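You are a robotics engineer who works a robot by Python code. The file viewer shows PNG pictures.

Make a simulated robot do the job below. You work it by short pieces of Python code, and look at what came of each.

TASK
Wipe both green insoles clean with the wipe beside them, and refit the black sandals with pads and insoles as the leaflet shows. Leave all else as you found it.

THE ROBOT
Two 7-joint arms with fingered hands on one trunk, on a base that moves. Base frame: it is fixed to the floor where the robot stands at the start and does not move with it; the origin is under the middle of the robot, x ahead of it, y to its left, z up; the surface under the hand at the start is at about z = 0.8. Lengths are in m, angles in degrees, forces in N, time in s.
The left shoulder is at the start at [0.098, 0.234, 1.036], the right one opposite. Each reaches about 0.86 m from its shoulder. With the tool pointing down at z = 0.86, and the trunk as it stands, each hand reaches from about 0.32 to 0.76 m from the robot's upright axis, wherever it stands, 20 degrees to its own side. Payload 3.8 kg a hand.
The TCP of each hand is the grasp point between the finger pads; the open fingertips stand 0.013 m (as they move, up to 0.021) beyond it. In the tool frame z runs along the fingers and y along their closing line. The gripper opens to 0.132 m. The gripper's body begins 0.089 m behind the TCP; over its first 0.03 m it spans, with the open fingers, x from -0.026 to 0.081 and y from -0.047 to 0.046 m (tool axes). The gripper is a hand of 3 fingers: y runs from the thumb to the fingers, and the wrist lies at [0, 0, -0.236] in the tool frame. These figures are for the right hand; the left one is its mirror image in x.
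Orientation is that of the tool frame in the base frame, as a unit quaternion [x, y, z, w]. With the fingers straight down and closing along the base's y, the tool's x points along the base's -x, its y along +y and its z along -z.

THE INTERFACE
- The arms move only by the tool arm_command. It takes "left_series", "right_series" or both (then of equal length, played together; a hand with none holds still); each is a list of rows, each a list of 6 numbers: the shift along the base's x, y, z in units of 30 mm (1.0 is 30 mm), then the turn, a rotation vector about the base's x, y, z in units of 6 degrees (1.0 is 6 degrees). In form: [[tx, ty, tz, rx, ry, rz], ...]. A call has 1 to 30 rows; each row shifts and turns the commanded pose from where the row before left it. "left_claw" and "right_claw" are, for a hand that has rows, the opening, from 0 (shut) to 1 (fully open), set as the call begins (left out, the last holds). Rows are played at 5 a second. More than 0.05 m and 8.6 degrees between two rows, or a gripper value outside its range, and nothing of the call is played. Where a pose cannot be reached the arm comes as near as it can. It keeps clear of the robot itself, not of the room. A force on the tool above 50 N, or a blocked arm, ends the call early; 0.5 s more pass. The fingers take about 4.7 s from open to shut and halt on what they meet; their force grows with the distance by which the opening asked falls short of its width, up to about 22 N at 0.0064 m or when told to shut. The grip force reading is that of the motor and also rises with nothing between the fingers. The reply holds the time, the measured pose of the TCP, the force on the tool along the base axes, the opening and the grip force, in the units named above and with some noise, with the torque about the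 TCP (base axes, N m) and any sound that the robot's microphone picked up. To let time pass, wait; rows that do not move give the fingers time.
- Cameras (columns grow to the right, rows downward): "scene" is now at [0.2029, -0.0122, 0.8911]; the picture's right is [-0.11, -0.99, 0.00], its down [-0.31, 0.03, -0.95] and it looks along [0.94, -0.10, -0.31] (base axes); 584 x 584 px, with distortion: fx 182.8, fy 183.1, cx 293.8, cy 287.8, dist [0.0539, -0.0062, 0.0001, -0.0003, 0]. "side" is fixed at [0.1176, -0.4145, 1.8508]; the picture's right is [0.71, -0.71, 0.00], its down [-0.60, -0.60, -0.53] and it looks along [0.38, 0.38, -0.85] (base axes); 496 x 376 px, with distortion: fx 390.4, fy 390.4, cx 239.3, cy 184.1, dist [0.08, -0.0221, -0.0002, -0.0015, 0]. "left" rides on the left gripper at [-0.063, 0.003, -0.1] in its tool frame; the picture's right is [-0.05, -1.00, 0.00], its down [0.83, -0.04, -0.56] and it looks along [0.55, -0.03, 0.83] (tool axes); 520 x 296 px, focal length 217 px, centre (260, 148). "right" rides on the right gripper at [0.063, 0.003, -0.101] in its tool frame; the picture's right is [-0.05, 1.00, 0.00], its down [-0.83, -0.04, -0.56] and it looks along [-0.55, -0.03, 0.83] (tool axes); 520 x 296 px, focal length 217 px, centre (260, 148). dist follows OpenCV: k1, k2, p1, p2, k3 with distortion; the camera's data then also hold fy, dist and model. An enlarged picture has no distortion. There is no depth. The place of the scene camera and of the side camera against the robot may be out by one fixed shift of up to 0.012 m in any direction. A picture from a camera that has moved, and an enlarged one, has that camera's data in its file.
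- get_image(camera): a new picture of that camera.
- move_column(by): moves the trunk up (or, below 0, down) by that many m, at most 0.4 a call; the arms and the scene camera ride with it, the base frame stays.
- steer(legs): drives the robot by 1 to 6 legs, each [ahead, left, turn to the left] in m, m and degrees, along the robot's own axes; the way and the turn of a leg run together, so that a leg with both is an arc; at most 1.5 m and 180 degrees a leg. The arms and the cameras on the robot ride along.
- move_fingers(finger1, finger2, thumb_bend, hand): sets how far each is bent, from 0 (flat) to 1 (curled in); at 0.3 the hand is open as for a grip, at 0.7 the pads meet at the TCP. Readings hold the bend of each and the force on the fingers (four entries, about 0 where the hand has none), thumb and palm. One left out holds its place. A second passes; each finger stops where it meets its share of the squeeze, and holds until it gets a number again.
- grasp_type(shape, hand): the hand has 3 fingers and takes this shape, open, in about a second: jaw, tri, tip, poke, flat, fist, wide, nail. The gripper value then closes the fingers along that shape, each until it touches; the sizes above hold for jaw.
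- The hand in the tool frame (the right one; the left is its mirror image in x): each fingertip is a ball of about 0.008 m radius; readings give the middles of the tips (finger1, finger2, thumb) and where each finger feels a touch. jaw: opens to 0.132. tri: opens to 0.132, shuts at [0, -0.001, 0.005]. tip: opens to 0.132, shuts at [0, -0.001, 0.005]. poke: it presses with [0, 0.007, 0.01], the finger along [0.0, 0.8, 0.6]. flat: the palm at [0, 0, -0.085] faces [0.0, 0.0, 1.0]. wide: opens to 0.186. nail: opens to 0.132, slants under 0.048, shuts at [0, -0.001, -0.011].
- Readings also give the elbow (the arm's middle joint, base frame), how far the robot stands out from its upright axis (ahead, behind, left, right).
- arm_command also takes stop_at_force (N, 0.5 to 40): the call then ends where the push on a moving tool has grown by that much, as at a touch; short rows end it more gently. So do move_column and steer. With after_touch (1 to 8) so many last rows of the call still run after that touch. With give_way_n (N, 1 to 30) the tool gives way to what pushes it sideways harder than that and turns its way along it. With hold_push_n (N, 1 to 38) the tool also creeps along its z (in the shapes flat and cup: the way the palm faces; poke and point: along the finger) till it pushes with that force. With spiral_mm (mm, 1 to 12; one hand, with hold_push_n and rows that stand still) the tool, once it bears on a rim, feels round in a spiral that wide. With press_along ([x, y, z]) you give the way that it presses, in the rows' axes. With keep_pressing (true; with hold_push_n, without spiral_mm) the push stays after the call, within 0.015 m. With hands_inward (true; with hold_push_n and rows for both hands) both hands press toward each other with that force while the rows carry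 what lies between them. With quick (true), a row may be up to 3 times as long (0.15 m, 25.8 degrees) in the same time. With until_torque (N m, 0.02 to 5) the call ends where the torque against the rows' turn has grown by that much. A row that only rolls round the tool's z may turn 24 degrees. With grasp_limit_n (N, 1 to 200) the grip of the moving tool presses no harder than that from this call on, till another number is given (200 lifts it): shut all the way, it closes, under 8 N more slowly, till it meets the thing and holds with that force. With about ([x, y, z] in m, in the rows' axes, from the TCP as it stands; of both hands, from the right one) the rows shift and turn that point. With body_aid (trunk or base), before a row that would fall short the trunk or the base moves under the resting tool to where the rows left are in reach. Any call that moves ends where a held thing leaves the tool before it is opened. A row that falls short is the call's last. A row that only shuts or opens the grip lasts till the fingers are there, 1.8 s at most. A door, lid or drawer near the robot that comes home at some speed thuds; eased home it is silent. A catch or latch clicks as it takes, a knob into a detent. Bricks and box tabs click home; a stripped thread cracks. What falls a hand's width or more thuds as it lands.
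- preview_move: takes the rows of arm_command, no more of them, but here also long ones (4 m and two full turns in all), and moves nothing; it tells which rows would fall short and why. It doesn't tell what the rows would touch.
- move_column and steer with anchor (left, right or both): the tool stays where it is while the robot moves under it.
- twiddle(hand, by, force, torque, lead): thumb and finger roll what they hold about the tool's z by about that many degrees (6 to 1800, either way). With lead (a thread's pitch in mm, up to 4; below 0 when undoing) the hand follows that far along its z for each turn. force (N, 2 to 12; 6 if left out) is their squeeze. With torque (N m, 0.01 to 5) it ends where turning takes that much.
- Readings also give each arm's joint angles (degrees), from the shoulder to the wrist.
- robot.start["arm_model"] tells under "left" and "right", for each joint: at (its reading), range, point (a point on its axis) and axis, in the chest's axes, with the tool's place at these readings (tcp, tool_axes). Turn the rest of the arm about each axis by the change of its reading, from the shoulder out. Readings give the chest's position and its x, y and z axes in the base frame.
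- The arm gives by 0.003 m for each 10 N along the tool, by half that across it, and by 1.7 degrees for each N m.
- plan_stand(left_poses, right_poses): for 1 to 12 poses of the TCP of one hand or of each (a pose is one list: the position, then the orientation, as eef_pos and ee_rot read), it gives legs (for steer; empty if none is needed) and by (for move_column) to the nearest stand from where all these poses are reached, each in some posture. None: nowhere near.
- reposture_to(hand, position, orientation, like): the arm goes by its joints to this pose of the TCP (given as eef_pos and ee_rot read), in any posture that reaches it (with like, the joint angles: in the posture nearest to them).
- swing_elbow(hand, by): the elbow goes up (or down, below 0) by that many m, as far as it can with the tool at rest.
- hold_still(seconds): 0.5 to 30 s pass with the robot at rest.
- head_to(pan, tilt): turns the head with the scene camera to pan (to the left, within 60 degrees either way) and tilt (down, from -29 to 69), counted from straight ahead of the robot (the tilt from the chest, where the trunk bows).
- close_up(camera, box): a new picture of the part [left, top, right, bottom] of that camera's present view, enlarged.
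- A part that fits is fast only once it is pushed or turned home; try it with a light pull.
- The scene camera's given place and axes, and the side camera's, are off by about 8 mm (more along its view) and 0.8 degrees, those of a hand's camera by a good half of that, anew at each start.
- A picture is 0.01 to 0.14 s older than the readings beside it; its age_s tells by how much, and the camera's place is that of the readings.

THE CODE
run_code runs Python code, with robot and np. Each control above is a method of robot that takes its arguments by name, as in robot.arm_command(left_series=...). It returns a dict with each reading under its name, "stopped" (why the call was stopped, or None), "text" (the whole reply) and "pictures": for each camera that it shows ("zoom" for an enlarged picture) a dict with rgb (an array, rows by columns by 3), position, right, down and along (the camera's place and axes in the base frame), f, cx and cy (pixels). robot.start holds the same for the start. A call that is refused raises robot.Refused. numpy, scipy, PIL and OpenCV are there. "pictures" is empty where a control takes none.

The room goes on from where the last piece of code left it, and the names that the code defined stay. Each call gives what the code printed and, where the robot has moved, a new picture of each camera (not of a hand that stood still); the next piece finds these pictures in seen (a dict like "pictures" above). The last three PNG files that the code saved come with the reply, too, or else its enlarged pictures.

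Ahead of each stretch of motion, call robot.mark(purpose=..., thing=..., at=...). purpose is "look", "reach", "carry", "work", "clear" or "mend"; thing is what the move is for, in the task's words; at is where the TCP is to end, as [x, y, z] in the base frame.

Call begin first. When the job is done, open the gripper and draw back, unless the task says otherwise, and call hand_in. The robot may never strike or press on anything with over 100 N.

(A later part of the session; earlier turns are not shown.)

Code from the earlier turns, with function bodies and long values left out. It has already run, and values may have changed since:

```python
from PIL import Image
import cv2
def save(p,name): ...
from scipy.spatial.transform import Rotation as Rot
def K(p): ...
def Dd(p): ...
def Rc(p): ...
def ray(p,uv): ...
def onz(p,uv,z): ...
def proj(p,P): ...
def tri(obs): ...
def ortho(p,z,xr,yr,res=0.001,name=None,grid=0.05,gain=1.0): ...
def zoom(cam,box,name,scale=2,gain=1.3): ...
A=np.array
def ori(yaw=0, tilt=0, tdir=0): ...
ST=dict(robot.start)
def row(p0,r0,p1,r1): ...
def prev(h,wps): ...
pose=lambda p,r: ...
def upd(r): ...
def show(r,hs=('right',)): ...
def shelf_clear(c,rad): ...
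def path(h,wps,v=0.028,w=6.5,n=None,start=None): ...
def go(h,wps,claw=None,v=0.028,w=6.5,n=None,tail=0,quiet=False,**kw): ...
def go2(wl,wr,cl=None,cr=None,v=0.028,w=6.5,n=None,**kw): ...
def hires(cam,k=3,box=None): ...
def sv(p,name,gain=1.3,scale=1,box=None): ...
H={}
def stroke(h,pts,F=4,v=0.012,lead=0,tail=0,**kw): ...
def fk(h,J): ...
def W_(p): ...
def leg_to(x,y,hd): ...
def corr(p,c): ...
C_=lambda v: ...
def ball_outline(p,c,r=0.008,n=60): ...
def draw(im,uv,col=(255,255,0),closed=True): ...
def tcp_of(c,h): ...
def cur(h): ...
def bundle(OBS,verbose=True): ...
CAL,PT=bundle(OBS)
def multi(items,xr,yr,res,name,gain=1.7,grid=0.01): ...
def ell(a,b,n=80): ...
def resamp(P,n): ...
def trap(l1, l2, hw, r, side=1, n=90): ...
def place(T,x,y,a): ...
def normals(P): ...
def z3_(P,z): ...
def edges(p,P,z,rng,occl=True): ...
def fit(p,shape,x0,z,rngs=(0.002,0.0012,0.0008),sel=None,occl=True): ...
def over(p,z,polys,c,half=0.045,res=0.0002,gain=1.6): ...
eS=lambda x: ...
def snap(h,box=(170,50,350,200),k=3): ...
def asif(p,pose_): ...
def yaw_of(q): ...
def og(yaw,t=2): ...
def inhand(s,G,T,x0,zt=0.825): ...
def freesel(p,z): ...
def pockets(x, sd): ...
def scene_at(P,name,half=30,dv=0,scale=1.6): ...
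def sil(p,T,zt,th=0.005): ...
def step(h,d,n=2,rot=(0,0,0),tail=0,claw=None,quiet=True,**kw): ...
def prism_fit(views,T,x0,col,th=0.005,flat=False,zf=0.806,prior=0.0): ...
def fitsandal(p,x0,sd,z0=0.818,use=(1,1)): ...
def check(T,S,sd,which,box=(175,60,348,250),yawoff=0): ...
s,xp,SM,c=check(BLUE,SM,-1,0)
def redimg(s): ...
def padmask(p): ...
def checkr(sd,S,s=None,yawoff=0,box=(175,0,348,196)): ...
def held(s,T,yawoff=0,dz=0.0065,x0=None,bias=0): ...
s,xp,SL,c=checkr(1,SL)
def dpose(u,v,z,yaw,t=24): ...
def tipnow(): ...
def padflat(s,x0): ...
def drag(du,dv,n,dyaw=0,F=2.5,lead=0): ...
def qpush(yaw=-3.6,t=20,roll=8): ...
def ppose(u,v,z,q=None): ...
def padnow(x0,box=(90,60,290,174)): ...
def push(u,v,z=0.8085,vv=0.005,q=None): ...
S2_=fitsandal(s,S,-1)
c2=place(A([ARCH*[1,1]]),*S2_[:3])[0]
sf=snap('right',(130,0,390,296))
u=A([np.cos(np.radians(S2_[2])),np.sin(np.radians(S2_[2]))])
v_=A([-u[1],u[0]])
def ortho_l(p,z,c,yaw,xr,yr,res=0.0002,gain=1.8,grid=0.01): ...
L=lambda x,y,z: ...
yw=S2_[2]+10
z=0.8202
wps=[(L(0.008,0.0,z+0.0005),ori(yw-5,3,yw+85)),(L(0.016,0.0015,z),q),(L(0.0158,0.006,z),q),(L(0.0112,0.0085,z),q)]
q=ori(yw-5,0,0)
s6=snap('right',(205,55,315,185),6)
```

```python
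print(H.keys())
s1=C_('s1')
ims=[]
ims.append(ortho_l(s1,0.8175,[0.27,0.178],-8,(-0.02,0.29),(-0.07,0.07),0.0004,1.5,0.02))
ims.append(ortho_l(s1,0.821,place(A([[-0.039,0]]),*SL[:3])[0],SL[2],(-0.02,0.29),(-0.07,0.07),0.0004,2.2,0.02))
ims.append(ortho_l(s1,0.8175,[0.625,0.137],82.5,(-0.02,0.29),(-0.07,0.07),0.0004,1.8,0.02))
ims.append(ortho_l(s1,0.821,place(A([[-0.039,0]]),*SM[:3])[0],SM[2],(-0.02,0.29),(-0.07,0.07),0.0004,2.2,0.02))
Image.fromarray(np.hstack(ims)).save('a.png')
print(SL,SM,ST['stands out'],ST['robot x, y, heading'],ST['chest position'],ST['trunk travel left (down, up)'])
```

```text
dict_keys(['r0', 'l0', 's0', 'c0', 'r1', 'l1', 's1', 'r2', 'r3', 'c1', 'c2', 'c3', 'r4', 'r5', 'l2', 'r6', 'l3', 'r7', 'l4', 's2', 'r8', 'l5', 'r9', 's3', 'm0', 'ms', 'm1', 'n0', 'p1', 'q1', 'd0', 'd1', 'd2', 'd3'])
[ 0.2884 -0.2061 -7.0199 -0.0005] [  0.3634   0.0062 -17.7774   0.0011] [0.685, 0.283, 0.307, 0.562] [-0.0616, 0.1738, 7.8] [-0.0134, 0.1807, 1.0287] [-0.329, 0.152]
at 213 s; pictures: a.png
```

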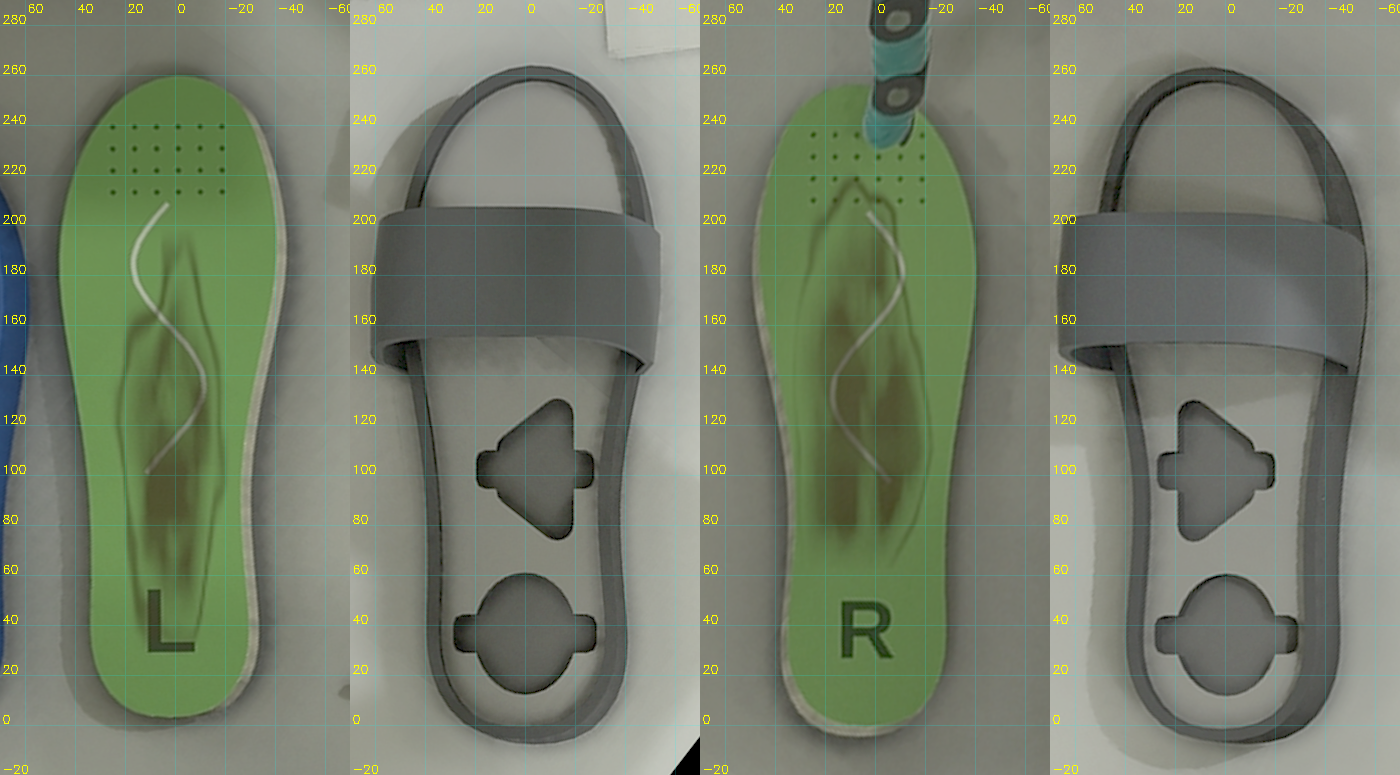

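```python
im=ortho_l(s1,0.8175,[0.27,0.178],-8,(-0.02,0.29),(-0.07,0.07),0.0002,1,0).astype(float)
g=im[...,1]-0.5*(im[...,0]+im[...,2]);g=cv2.GaussianBlur(g,(0,0),1)
print(np.percentile(g,[10,50,70,90]))
m=(g>0.5*np.percentile(g,85)+3).astype(np.uint8)
cs,_=cv2.findContours(m,cv2.RETR_EXTERNAL,cv2.CHAIN_APPROX_NONE);cc=max(cs,key=cv2.contourArea)[:,0].astype(float)
P=np.c_[0.29-cc[:,1]*0.0002,0.07-cc[:,0]*0.0002]
from scipy.ndimage import gaussian_filter1d
P=gaussian_filter1d(P,12,axis=0,mode='wrap')
d=np.r_[0,np.cumsum(np.linalg.norm(np.diff(np.vstack([P,P[:1]]),axis=0),axis=1))];t=np.linspace(0,d[-1],241)[:-1]
P=np.c_[np.interp(t,d,np.r_[P[:,0],P[0,0]]),np.interp(t,d,np.r_[P[:,1],P[0,1]])]
print(P.min(0),P.max(0))
PL0=P.copy()
N=normals(P);print('outward',((P-P.mean(0))*N).sum(1).mean()>0)
Image.fromarray(over(s1,0.8175,[place(P,0.27,0.178,-8)],[0.40,0.165],(0.15,0.07),0.0003)).save('a.png')
```

```text
[ 4.3324  7.8442 36.1725 48.3865]
[ 0.0036 -0.0407] [0.2593 0.0464]
outward True
at 213 s; pictures: a.png
```

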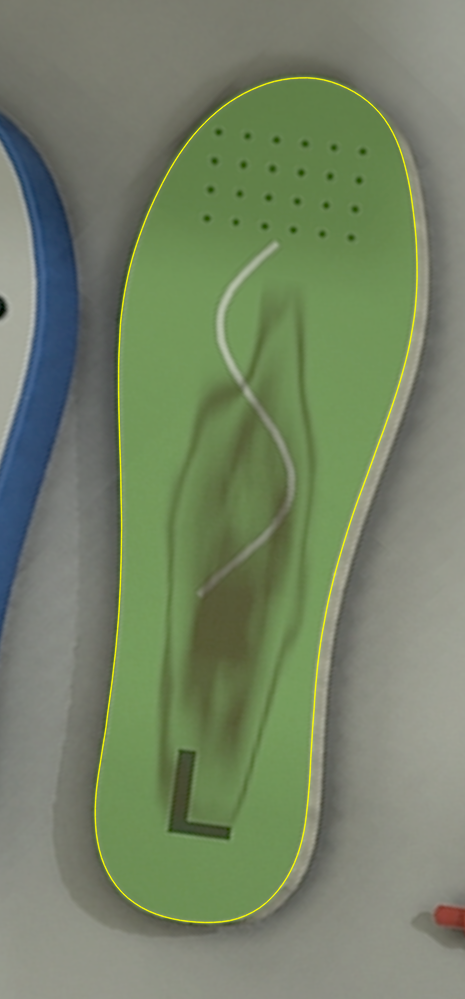

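```python
T=place(PL0,0,0,-0.2);hs=T[(T[:,0]>0.03)&(T[:,0]<0.05)];T=T-[T[:,0].min(),0.5*(hs[:,1].max()+hs[:,1].min())]
INS={1:T,-1:(T*[1,-1])[::-1]}
for xx in np.arange(0.03,0.22,0.01):
    l=T[T[:,1]>0];r_=T[T[:,1]<0];l=l[np.argsort(l[:,0])];r_=r_[np.argsort(r_[:,0])]
    print(round(xx,3),round(np.interp(xx,*l.T)*1000,1),round(np.interp(xx,*r_.T)*1000,1),end=' | ')
def rimshape(p,T,zf,hr=0.004):
    c=A(p['position']);k=(c[2]-zf)/(c[2]-zf-hr);N0=normals(T)
    def f(x):
        P=place(T+N0*x[3],*x[:3]);N=normals(P);near=((c[:2]-P)*N).sum(1)>0
        return np.where(near[:,None],c[:2]+(P-c[:2])*k,P)
    return f
ims=[]
for sd,S in((1,(0.287,-0.2057,-6.9)),(-1,(0.3618,0.0068,-17.8))):
    Sf=fitsandal(s1,S,sd);T=INS[sd];h=place(A([[-0.038,0]]),*S[:3])[0]
    f=rimshape(s1,T,0.818);keep=(T[:,0]<0.135)|(T[:,0]>0.215)
    x,e,n=fit(s1,f,[h[0],h[1],S[2],0.0015],0.818,rngs=(0.003,0.002,0.0012),sel=lambda P,N:keep,occl=False)
    uu=A([np.cos(np.radians(x[2])),np.sin(np.radians(x[2]))]);c=A(s1['position']);pc=c[:2]+(Sf[:2]-c[:2])*(c[2]-0.818)/(c[2]-0.818-Sf[3]);dd=pc-x[:2]
    print('\n',sd,x,e,n,'pocket in insole frame',dd@uu,np.cross(uu,dd),Sf[2]-x[2])
    ims.append(over(s1,0.818,[f(x),place(T,*x[:3])],x[:2]+uu*0.128,(0.15,0.085),0.0003,2))
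xR,e,n=fit(s1,lambda x:place(INS[-1],*x),[0.620,0.138,82.5],0.8175,rngs=(0.004,0.002,0.0012));print(xR,e,n)
ims.append(np.rot90(over(s1,0.8175,[place(INS[-1],*xR)],[0.64,0.265],(0.07,0.15),0.0003,2),-1))
Image.fromarray(np.hstack(ims)).save('a.png')
```

```text
0.03 31.3 -31.5 | 0.04 31.7 -31.6 | 0.05 31.5 -31.0 | 0.06 31.5 -30.2 | 0.07 31.5 -29.6 | 0.08 31.8 -29.0 | 0.09 32.3 -29.0 | 0.1 33.2 -29.5 | 0.11 34.4 -30.5 | 0.12 35.7 -32.0 | 0.13 37.3 -33.8 | 0.14 39.0 -36.0 | 0.15 40.6 -38.1 | 0.16 42.1 -40.3 | 0.17 43.1 -42.0 | 0.18 43.6 -43.2 | 0.19 43.2 -43.5 | 0.2 41.8 -42.8 | 0.21 39.5 -41.3 | sandal [ 0.2868 -0.2048 -6.7605 -0.0008] 0.071 62 68

 1 [ 0.2511 -0.2002 -7.0489  0.0014] 0.10284197287419126 175 pocket in insole frame 0.03589835346518044 -0.00033748142094112716 0.28835923240885375
sandal [  0.3613   0.0078 -17.9071   0.0001] 0.073 62 68

 -1 [  0.3273   0.0188 -17.6235   0.0014] 0.1926334206369109 175 pocket in insole frame 0.03570279809932366 -9.904446930441603e-05 -0.2836092522767153
[ 0.6215  0.1378 82.4043] 0.20304277289298775 240
at 213 s; pictures: a.png
```

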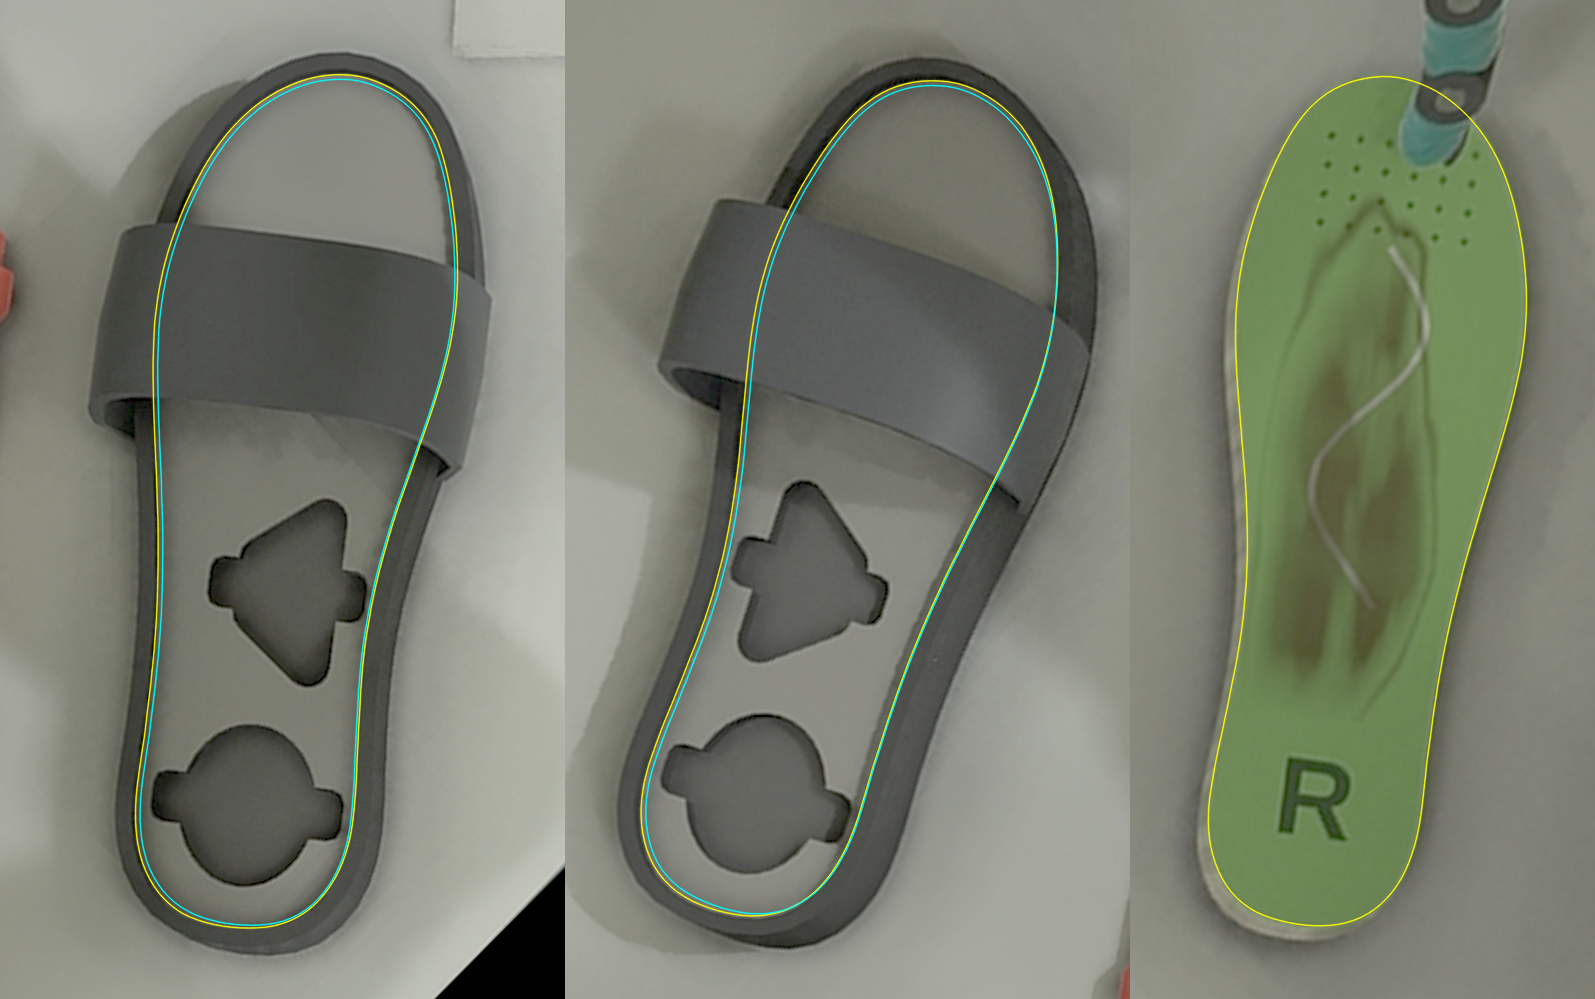

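```python
def b2w(p,b=None):
    b=ST['robot x, y, heading'] if b is None else b
    return Rot.from_euler('z',b[2],degrees=True).apply(A(p,float))+[b[0],b[1],0]
def w2b(p,b=None):
    b=ST['robot x, y, heading'] if b is None else b
    return Rot.from_euler('z',-b[2],degrees=True).apply(A(p,float)-[b[0],b[1],0])
pk=b2w([0.39,-0.31,0.93]);print(pk)
robot.mark(purpose='clear',thing='red arch pad',at=[float(a) for a in pk])
wps=[([0.427,-0.013,0.845],og(-12,0)),([0.40,-0.045,0.90],og(-10,0)),(pk,og(-8,0))]
r=go('right',wps)
H['r10']=snap('right',(130,0,390,296));sv(H['r10'],'a.png',1.8)
show(ST,('left',))
```

```text
[ 0.3669 -0.0804  0.93  ]
t 214.6 stopped None
right [ 0.3672 -0.0801  0.9297] yaw -7.9 z [ 0.007 -0.001 -1.   ] F [-0.3, 0.0, -0.8] w 0.0133 gf 0.0 [0.0, 0.0, 0.0, 0.0, 0.0, 0.0] 
  J [94.8, 101.2, -39.7, 126.0, 112.5, -99.9, -19.6] elb [0.2052, -0.3256, 1.1061] tips [[0.0115, 0.0152, -0.011], [-0.0114, 0.0138, -0.0103], [-0.0001, -0.015, -0.0123]]
["right joints allow a turn about the tool's z of: [190.0, -150.0]"]
t 214.6 stopped None
left [0.5393 0.255  0.8844] yaw 76.4 z [ 0.     0.002 -1.   ] F [0.5, 0.3, -0.3] w 0.0875 gf 0.2 [0.0, 0.0, 0.1, 0.0, 0.1, 0.1] 
  J [126.3, 31.2, -73.0, 58.5, -85.4, 97.2, 34.1] elb [0.3207, 0.4544, 1.0822] tips [[-0.0112, 0.0531, 0.0058], [0.0119, 0.0529, 0.0047], [-0.0006, -0.0537, 0.0039]]
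["right joints allow a turn about the tool's z of: [190.0, -150.0]"]
at 215 s; pictures: scene, right, side, a.png
```

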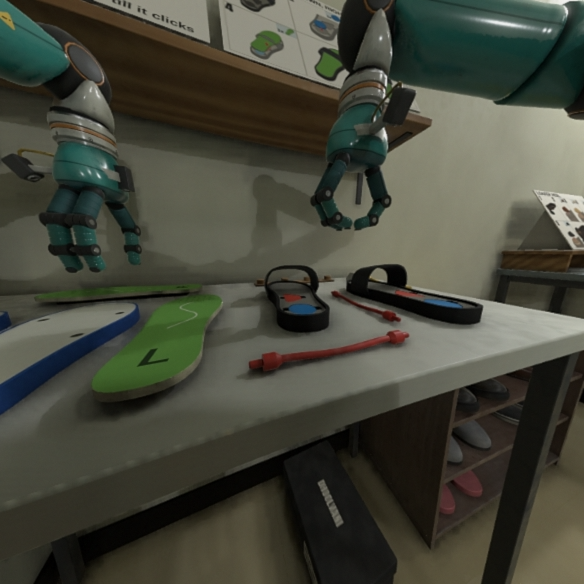

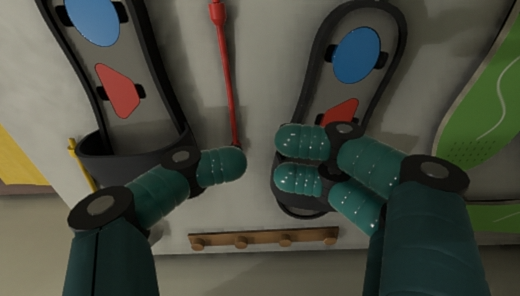

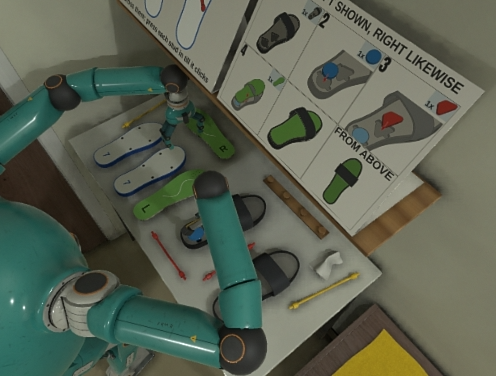

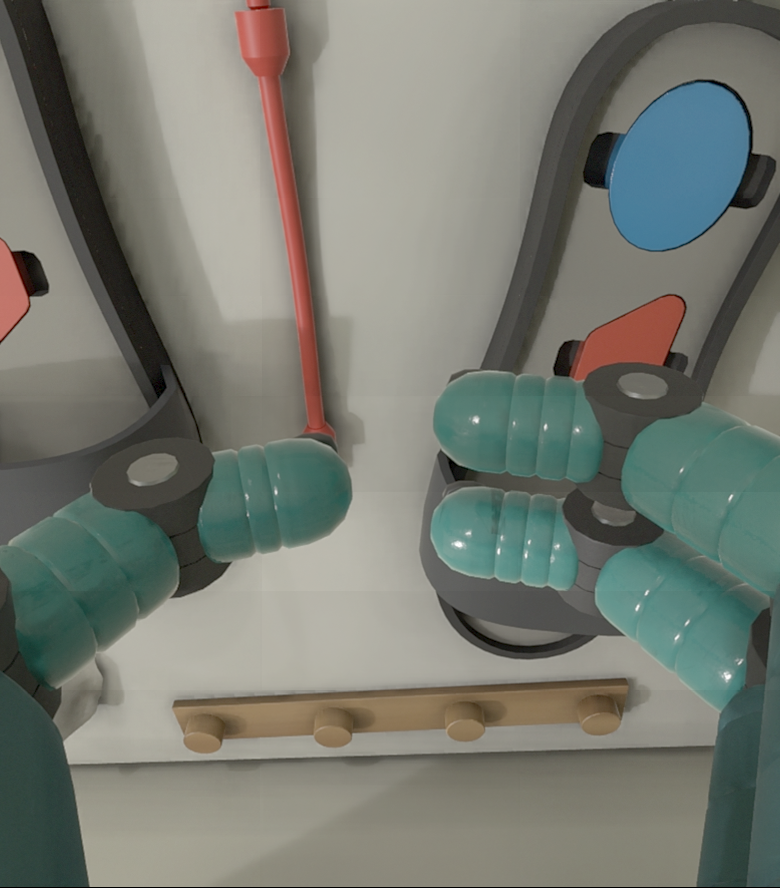

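```python
def U(y): return A([np.cos(np.radians(y)),np.sin(np.radians(y))])
def Lp(x,a,b,z): return np.r_[A(x[:2])+a*U(x[2])+b*U(x[2]+90),z]
xM=A([0.3273,0.020,-17.9]);xLs=A([0.2511,-0.2002,-7.0]);xL=A([0.2739,0.180,-7.8])
def prev_at(b,seq,h='left'):
    b0=ST['robot x, y, heading'];dR=Rot.from_euler('z',b0[2]-b[2],degrees=True)
    p0,r0=cur(h);rows=[]
    for p,r_ in seq:
        p1=b2w(w2b(p,b));r1=dR*r_;rows.append([float(a) for a in row(p0,r0,p1,r1)]);p0,r0=p1,r1
    return robot.preview_move(**{h+'_series':rows})['text']
g=0.10
seq=[cur('left'),(Lp(xR,g,0,0.815),ori(82.4)),(A([0.42,0.17,0.85]),ori(20)),(Lp(xM,g-0.135,0,0.845),ori(xM[2])),(Lp(xM,g,0,0.83),ori(xM[2])),(Lp(xL,g,0,0.815),ori(xL[2])),(A([0.30,0,0.9]),ori(-7)),(Lp(xLs,g-0.135,0,0.845),ori(xLs[2])),(Lp(xLs,g,0,0.83),ori(xLs[2]))]
for b in [(-0.12,0,-20),(-0.12,0.0,-28),(-0.11,-0.04,-20)]:
    print(b,[w2b(p,b)[:2].round(2).tolist() for p,_ in seq]);print(prev_at(b,seq)[:700])
scene_at(A([0.41,-0.005,0.82]),'a.png',32)
scene_at(A([0.64,0.24,0.82]),'b.png',60)
```

```text
(-0.12, 0, -20) [[0.53, 0.47], [0.63, 0.48], [0.45, 0.34], [0.38, 0.17], [0.51, 0.18], [0.41, 0.32], [0.39, 0.14], [0.38, -0.07], [0.51, -0.04]]
every row is in reach
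left fingertips at the last pose, as now bent (base frame): [[0.447, 0.259, 0.825], [0.425, 0.25, 0.825], [0.474, 0.154, 0.826]]
(-0.12, 0.0, -28) [[0.46, 0.53], [0.56, 0.56], [0.4, 0.4], [0.35, 0.22], [0.48, 0.25], [0.36, 0.38], [0.37, 0.2], [0.39, -0.02], [0.52, 0.03]]
every row is in reach
left fingertips at the last pose, as now bent (base frame): [[0.43, 0.329, 0.825], [0.409, 0.317, 0.825], [0.471, 0.229, 0.826]]
(-0.11, -0.04, -20) [[0.51, 0.5], [0.61, 0.51], [0.43, 0.38], [0.36, 0.2], [0.49, 0.21], [0.38, 0.36], [0.37, 0.18], [0.36, -0.03], [0.49, -0.0]]
every row is in reach
left fingertips at the last pose, as now bent (base frame): [[0.42, 0.289, 0.825], [0.397, 0.281, 0.825], [0.446, 0.185, 0.826]]
at 215 s; pictures: scene, side, a.png, b.png
```

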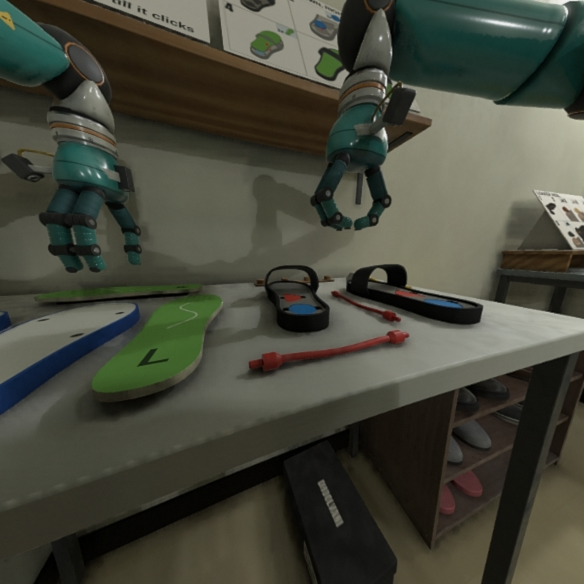

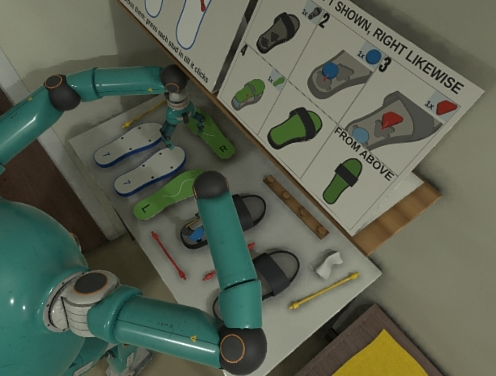

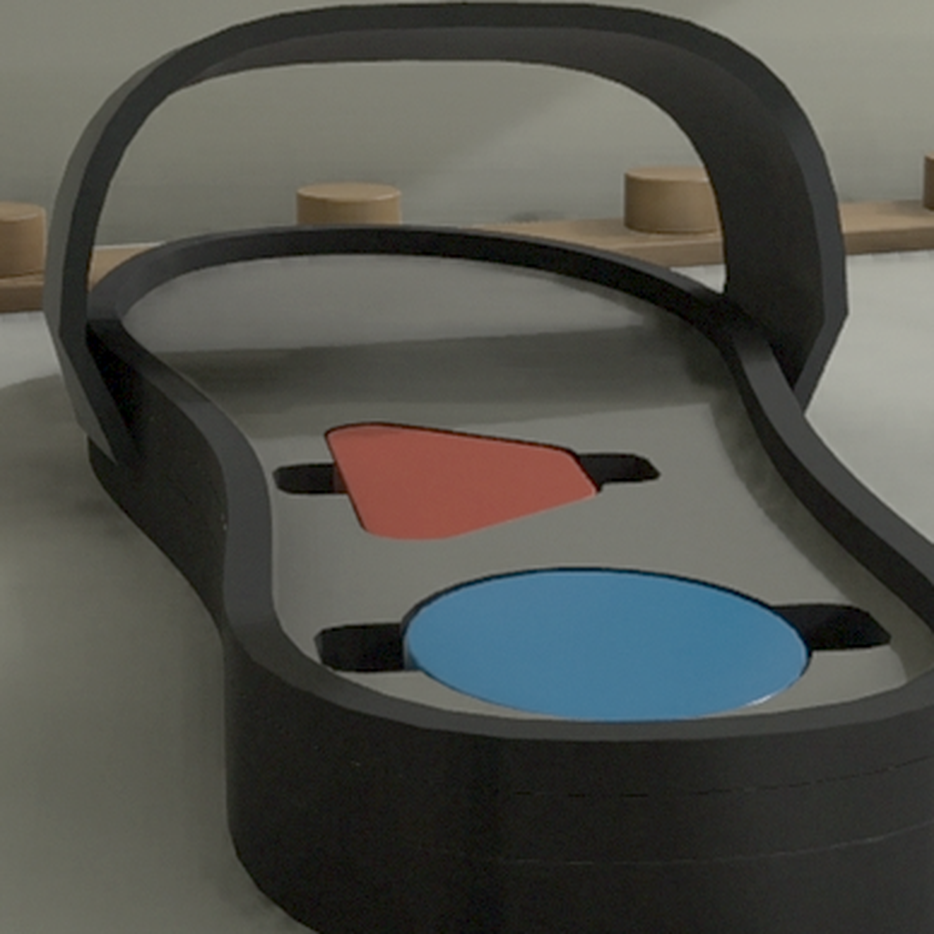

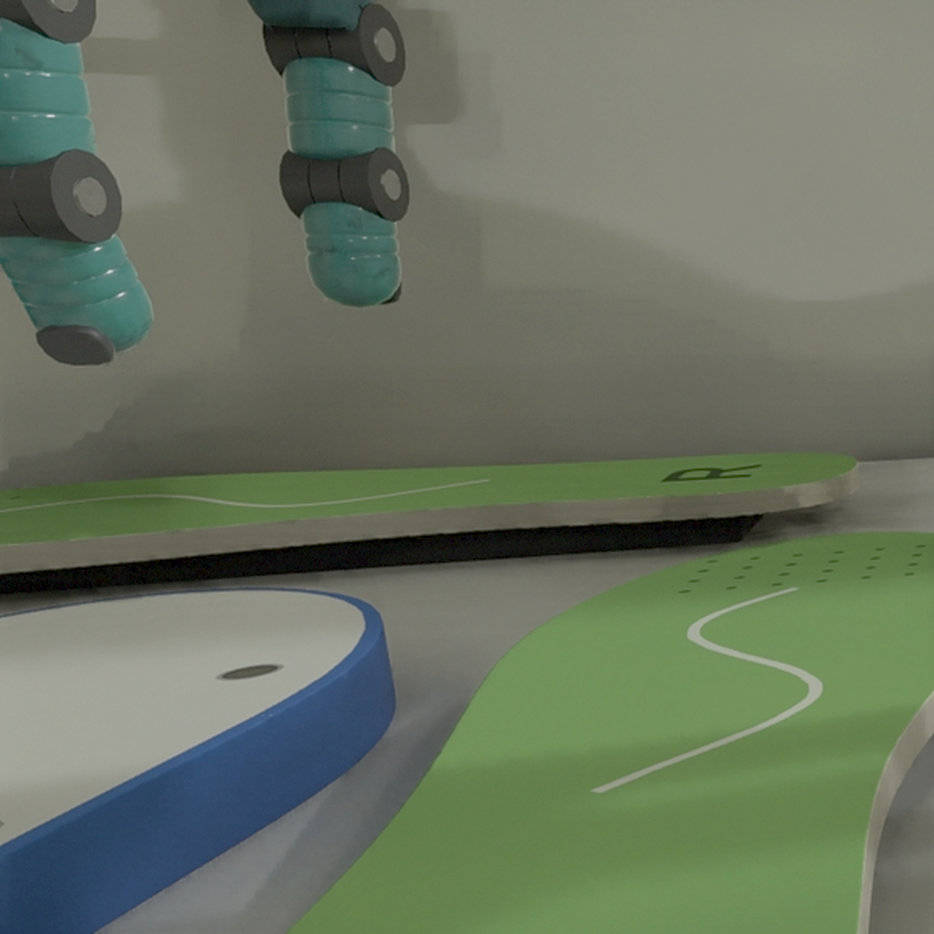

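```python
print(CAL)
def vplane(p,x,a,yr=(-0.065,0.065),zr=(0.80,0.885),res=0.00015,gain=2.2,grid=0.01):
    ys=np.arange(yr[1],yr[0],-res);zs=np.arange(zr[1],zr[0],-res);Z,Y=np.meshgrid(zs,ys,indexing='ij')
    P=A(x[:2])+a*U(x[2])+Y.ravel()[:,None]*U(x[2]+90)
    uv=proj(p,np.c_[P,Z.ravel()]).astype(np.float32)
    im=cv2.remap(p['rgb'],uv[:,0].reshape(Z.shape),uv[:,1].reshape(Z.shape),cv2.INTER_CUBIC);im=(255*(im/255.)**(1/gain)).astype(np.uint8)
    ov=im.copy()
    for z in np.arange(zr[0],zr[1],grid):
        r=int(round((zr[1]-z)/res));cv2.line(ov,(0,r),(im.shape[1],r),(0,255,255),1);cv2.putText(im,'%d'%round(z*1000),(2,r-2),0,0.4,(255,255,0),1)
    for y in np.arange(np.ceil(yr[0]/grid)*grid,yr[1],grid):
        k=int(round((yr[1]-y)/res));cv2.line(ov,(k,0),(k,im.shape[0]),(0,255,255),1);cv2.putText(im,'%d'%round(y*1000),(k+2,12),0,0.4,(255,255,0),1)
    return cv2.addWeighted(im,0.85,ov,0.15,0)
s=H['r10'];Sm=fitsandal(s,S2_,-1);xM=np.r_[Sm[:2]-0.0358*U(Sm[2]),Sm[2]];print(xM)
uv=proj(robot.get_image(camera='scene')['pictures']['scene'],A([0.42,-0.008,0.825]))[0]
pz=robot.close_up(camera='scene',box=[int(uv[0]-40),int(uv[1]-35),int(uv[0]+40),int(uv[1]+45)])['pictures']['zoom']
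Image.fromarray(np.vstack([vplane(pz,xM,0.140),vplane(sf,np.r_[S2_[:2]-0.0358*U(S2_[2]),S2_[2]],0.140)])).save('a.png')
```

```text
{'left': array([ 0.0011, -0.0002, -0.002 ,  0.0046, -0.0019,  0.0025]), 'right': array([-0.0004, -0.0045,  0.0023, -0.007 ,  0.0043, -0.0051]), 'side': array([ 0.0027,  0.0071,  0.006 , -0.0028, -0.0048, -0.0005])}
sandal [  0.3608   0.0069 -19.1203   0.0034] 0.198 62 15
[  0.327    0.0186 -19.1203]
at 215 s; pictures: a.png
```

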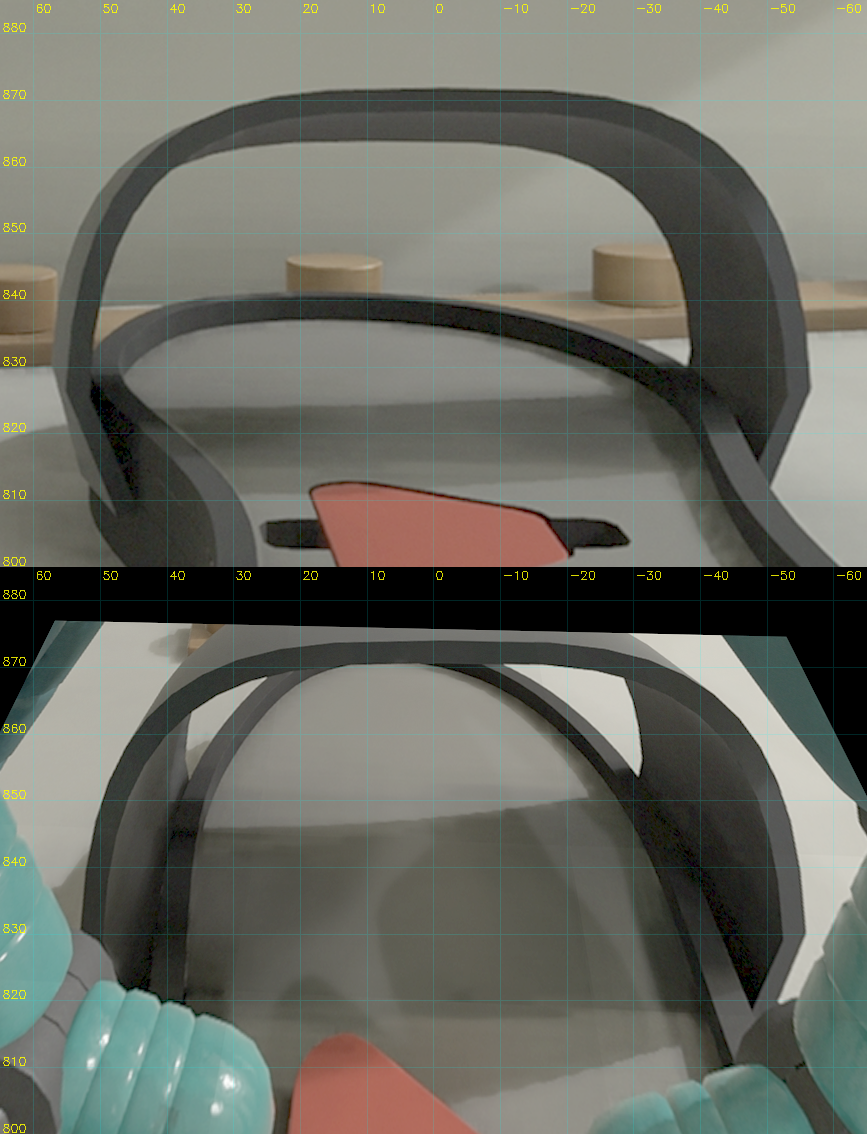

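```python
robot.mark(purpose='reach',thing='green insole R',at=[float(a) for a in Lp(xR,0.10,0,0.818)])
r=upd(robot.steer(legs=[leg_to(-0.115,0.0,-21)],anchor='left'));show(r,('left','right'));print(r['robot x, y, heading'],r.get('cut short'))
r=upd(robot.head_to(pan=15,tilt=14))
```

```text
t 219.3 stopped None
left [0.5409 0.2524 0.8852] yaw 76.1 z [-0.     0.002 -1.   ] F [-0.6, 0.3, -0.6] w 0.0875 gf 0.0 [0.0, 0.0, 0.0, 0.0, 0.0, 0.1] 
  J [105.4, 96.7, -68.5, 85.5, -78.8, 93.7, 22.9] elb [0.286, 0.405, 1.0945] tips [[-0.0112, 0.0531, 0.0058], [0.0119, 0.0529, 0.0047], [-0.0006, -0.0537, 0.0039]]
right [ 0.1345 -0.4307  0.9303] yaw -37.0 z [ 0.004 -0.005 -1.   ] F [-1.2, 0.1, 0.3] w 0.0133 gf 0.1 [0.1, 0.0, 0.1, 0.0, 0.0, 0.0] 
  J [94.7, 101.2, -39.8, 126.0, 112.4, -99.9, -19.7] elb [-0.1285, -0.567, 1.1047] tips [[0.0115, 0.0152, -0.011], [-0.0114, 0.0138, -0.0103], [-0.0001, -0.015, -0.0123]]
[-0.1187, 0.0011, -21.6] None
at 221 s; pictures: scene, right, left, side
```

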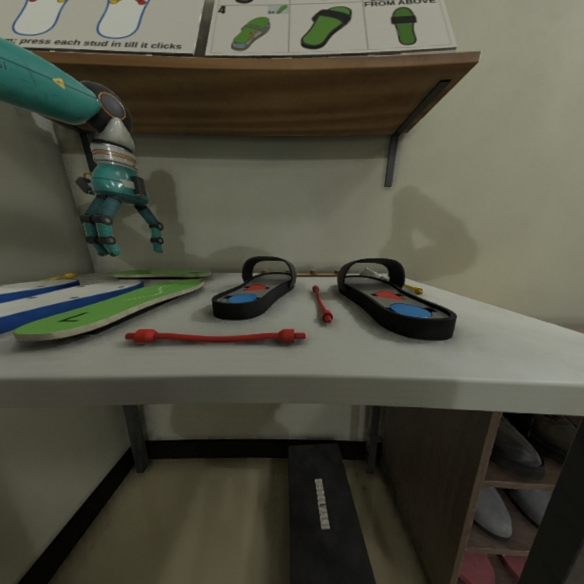

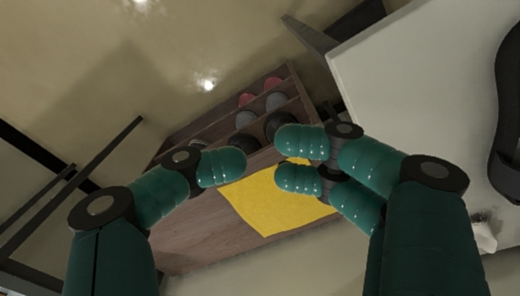

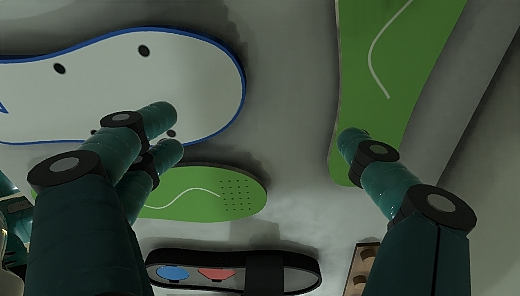

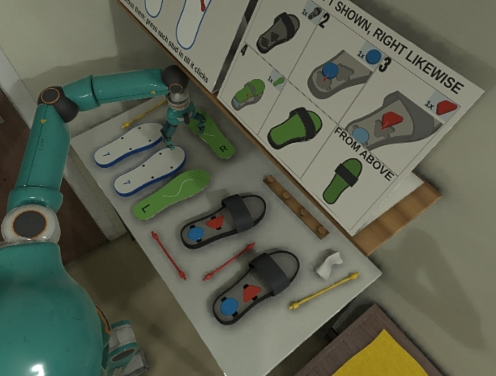

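```python
H['s4']=hires('side',6,(120,105,310,330));s4=corr(H['s4'],CAL['side'])
keepm=lambda T:((T[:,0]<0.135)|(T[:,0]>0.215))
ims=[]
def fitrim(p,sd,x0,zf=0.818,hr=0.005,sel=None):
    T=INS[sd];f=rimshape(p,T,zf,hr);k=keepm(T)
    x,e,n=fit(p,f,list(x0[:3])+[0.0015],zf,rngs=(0.003,0.002,0.0012),sel=lambda P,N:k&(True if sel is None else sel(P,N)));print('rim',sd,x,round(e,3),n);return x,f(x)
xM,Pm=fitrim(s4,-1,[0.3273,0.020,-17.9]);xLs,Pl=fitrim(s4,1,xLs)
xL,e,n=fit(s4,lambda x:place(INS[1],*x),xL,0.8175,rngs=(0.003,0.002,0.0012));print(xL,e,n)
xR2,e,n=fit(s4,lambda x:place(INS[-1],*x),xR,0.8175,rngs=(0.003,0.002,0.0012));print(xR2,e,n)
Image.fromarray(over(s4,0.818,[Pm,Pl,place(INS[1],*xL),place(INS[-1],*xR2)],[0.47,0.05],(0.24,0.36),0.0005,2)).save('a.png')
zoom('scene',[205,0,345,60],'b.png',2)
sl=snap('left',(300,0,480,200));xRl,e,n=fit(sl,lambda x:place(INS[-1],*x),xR2,0.8175,rngs=(0.004,0.002,0.0012));print(xRl,e,n)
Image.fromarray(over(sl,0.8175,[place(INS[-1],*xRl)],[0.635,0.23],(0.06,0.11),0.0003,2)).save('c.png')
```

```text
rim -1 [  0.3258   0.0214 -18.0218   0.0016] 0.189 175
rim 1 [ 0.2511 -0.2    -7.2476  0.0014] 0.136 175
[ 0.2738  0.1801 -8.0445] 0.17340828419366835 240
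[ 0.6213  0.1374 82.3236] 0.2129457550927904 209
[ 0.6196  0.138  81.8659] 0.306194460048736 133
at 221 s; pictures: a.png, b.png, c.png
```

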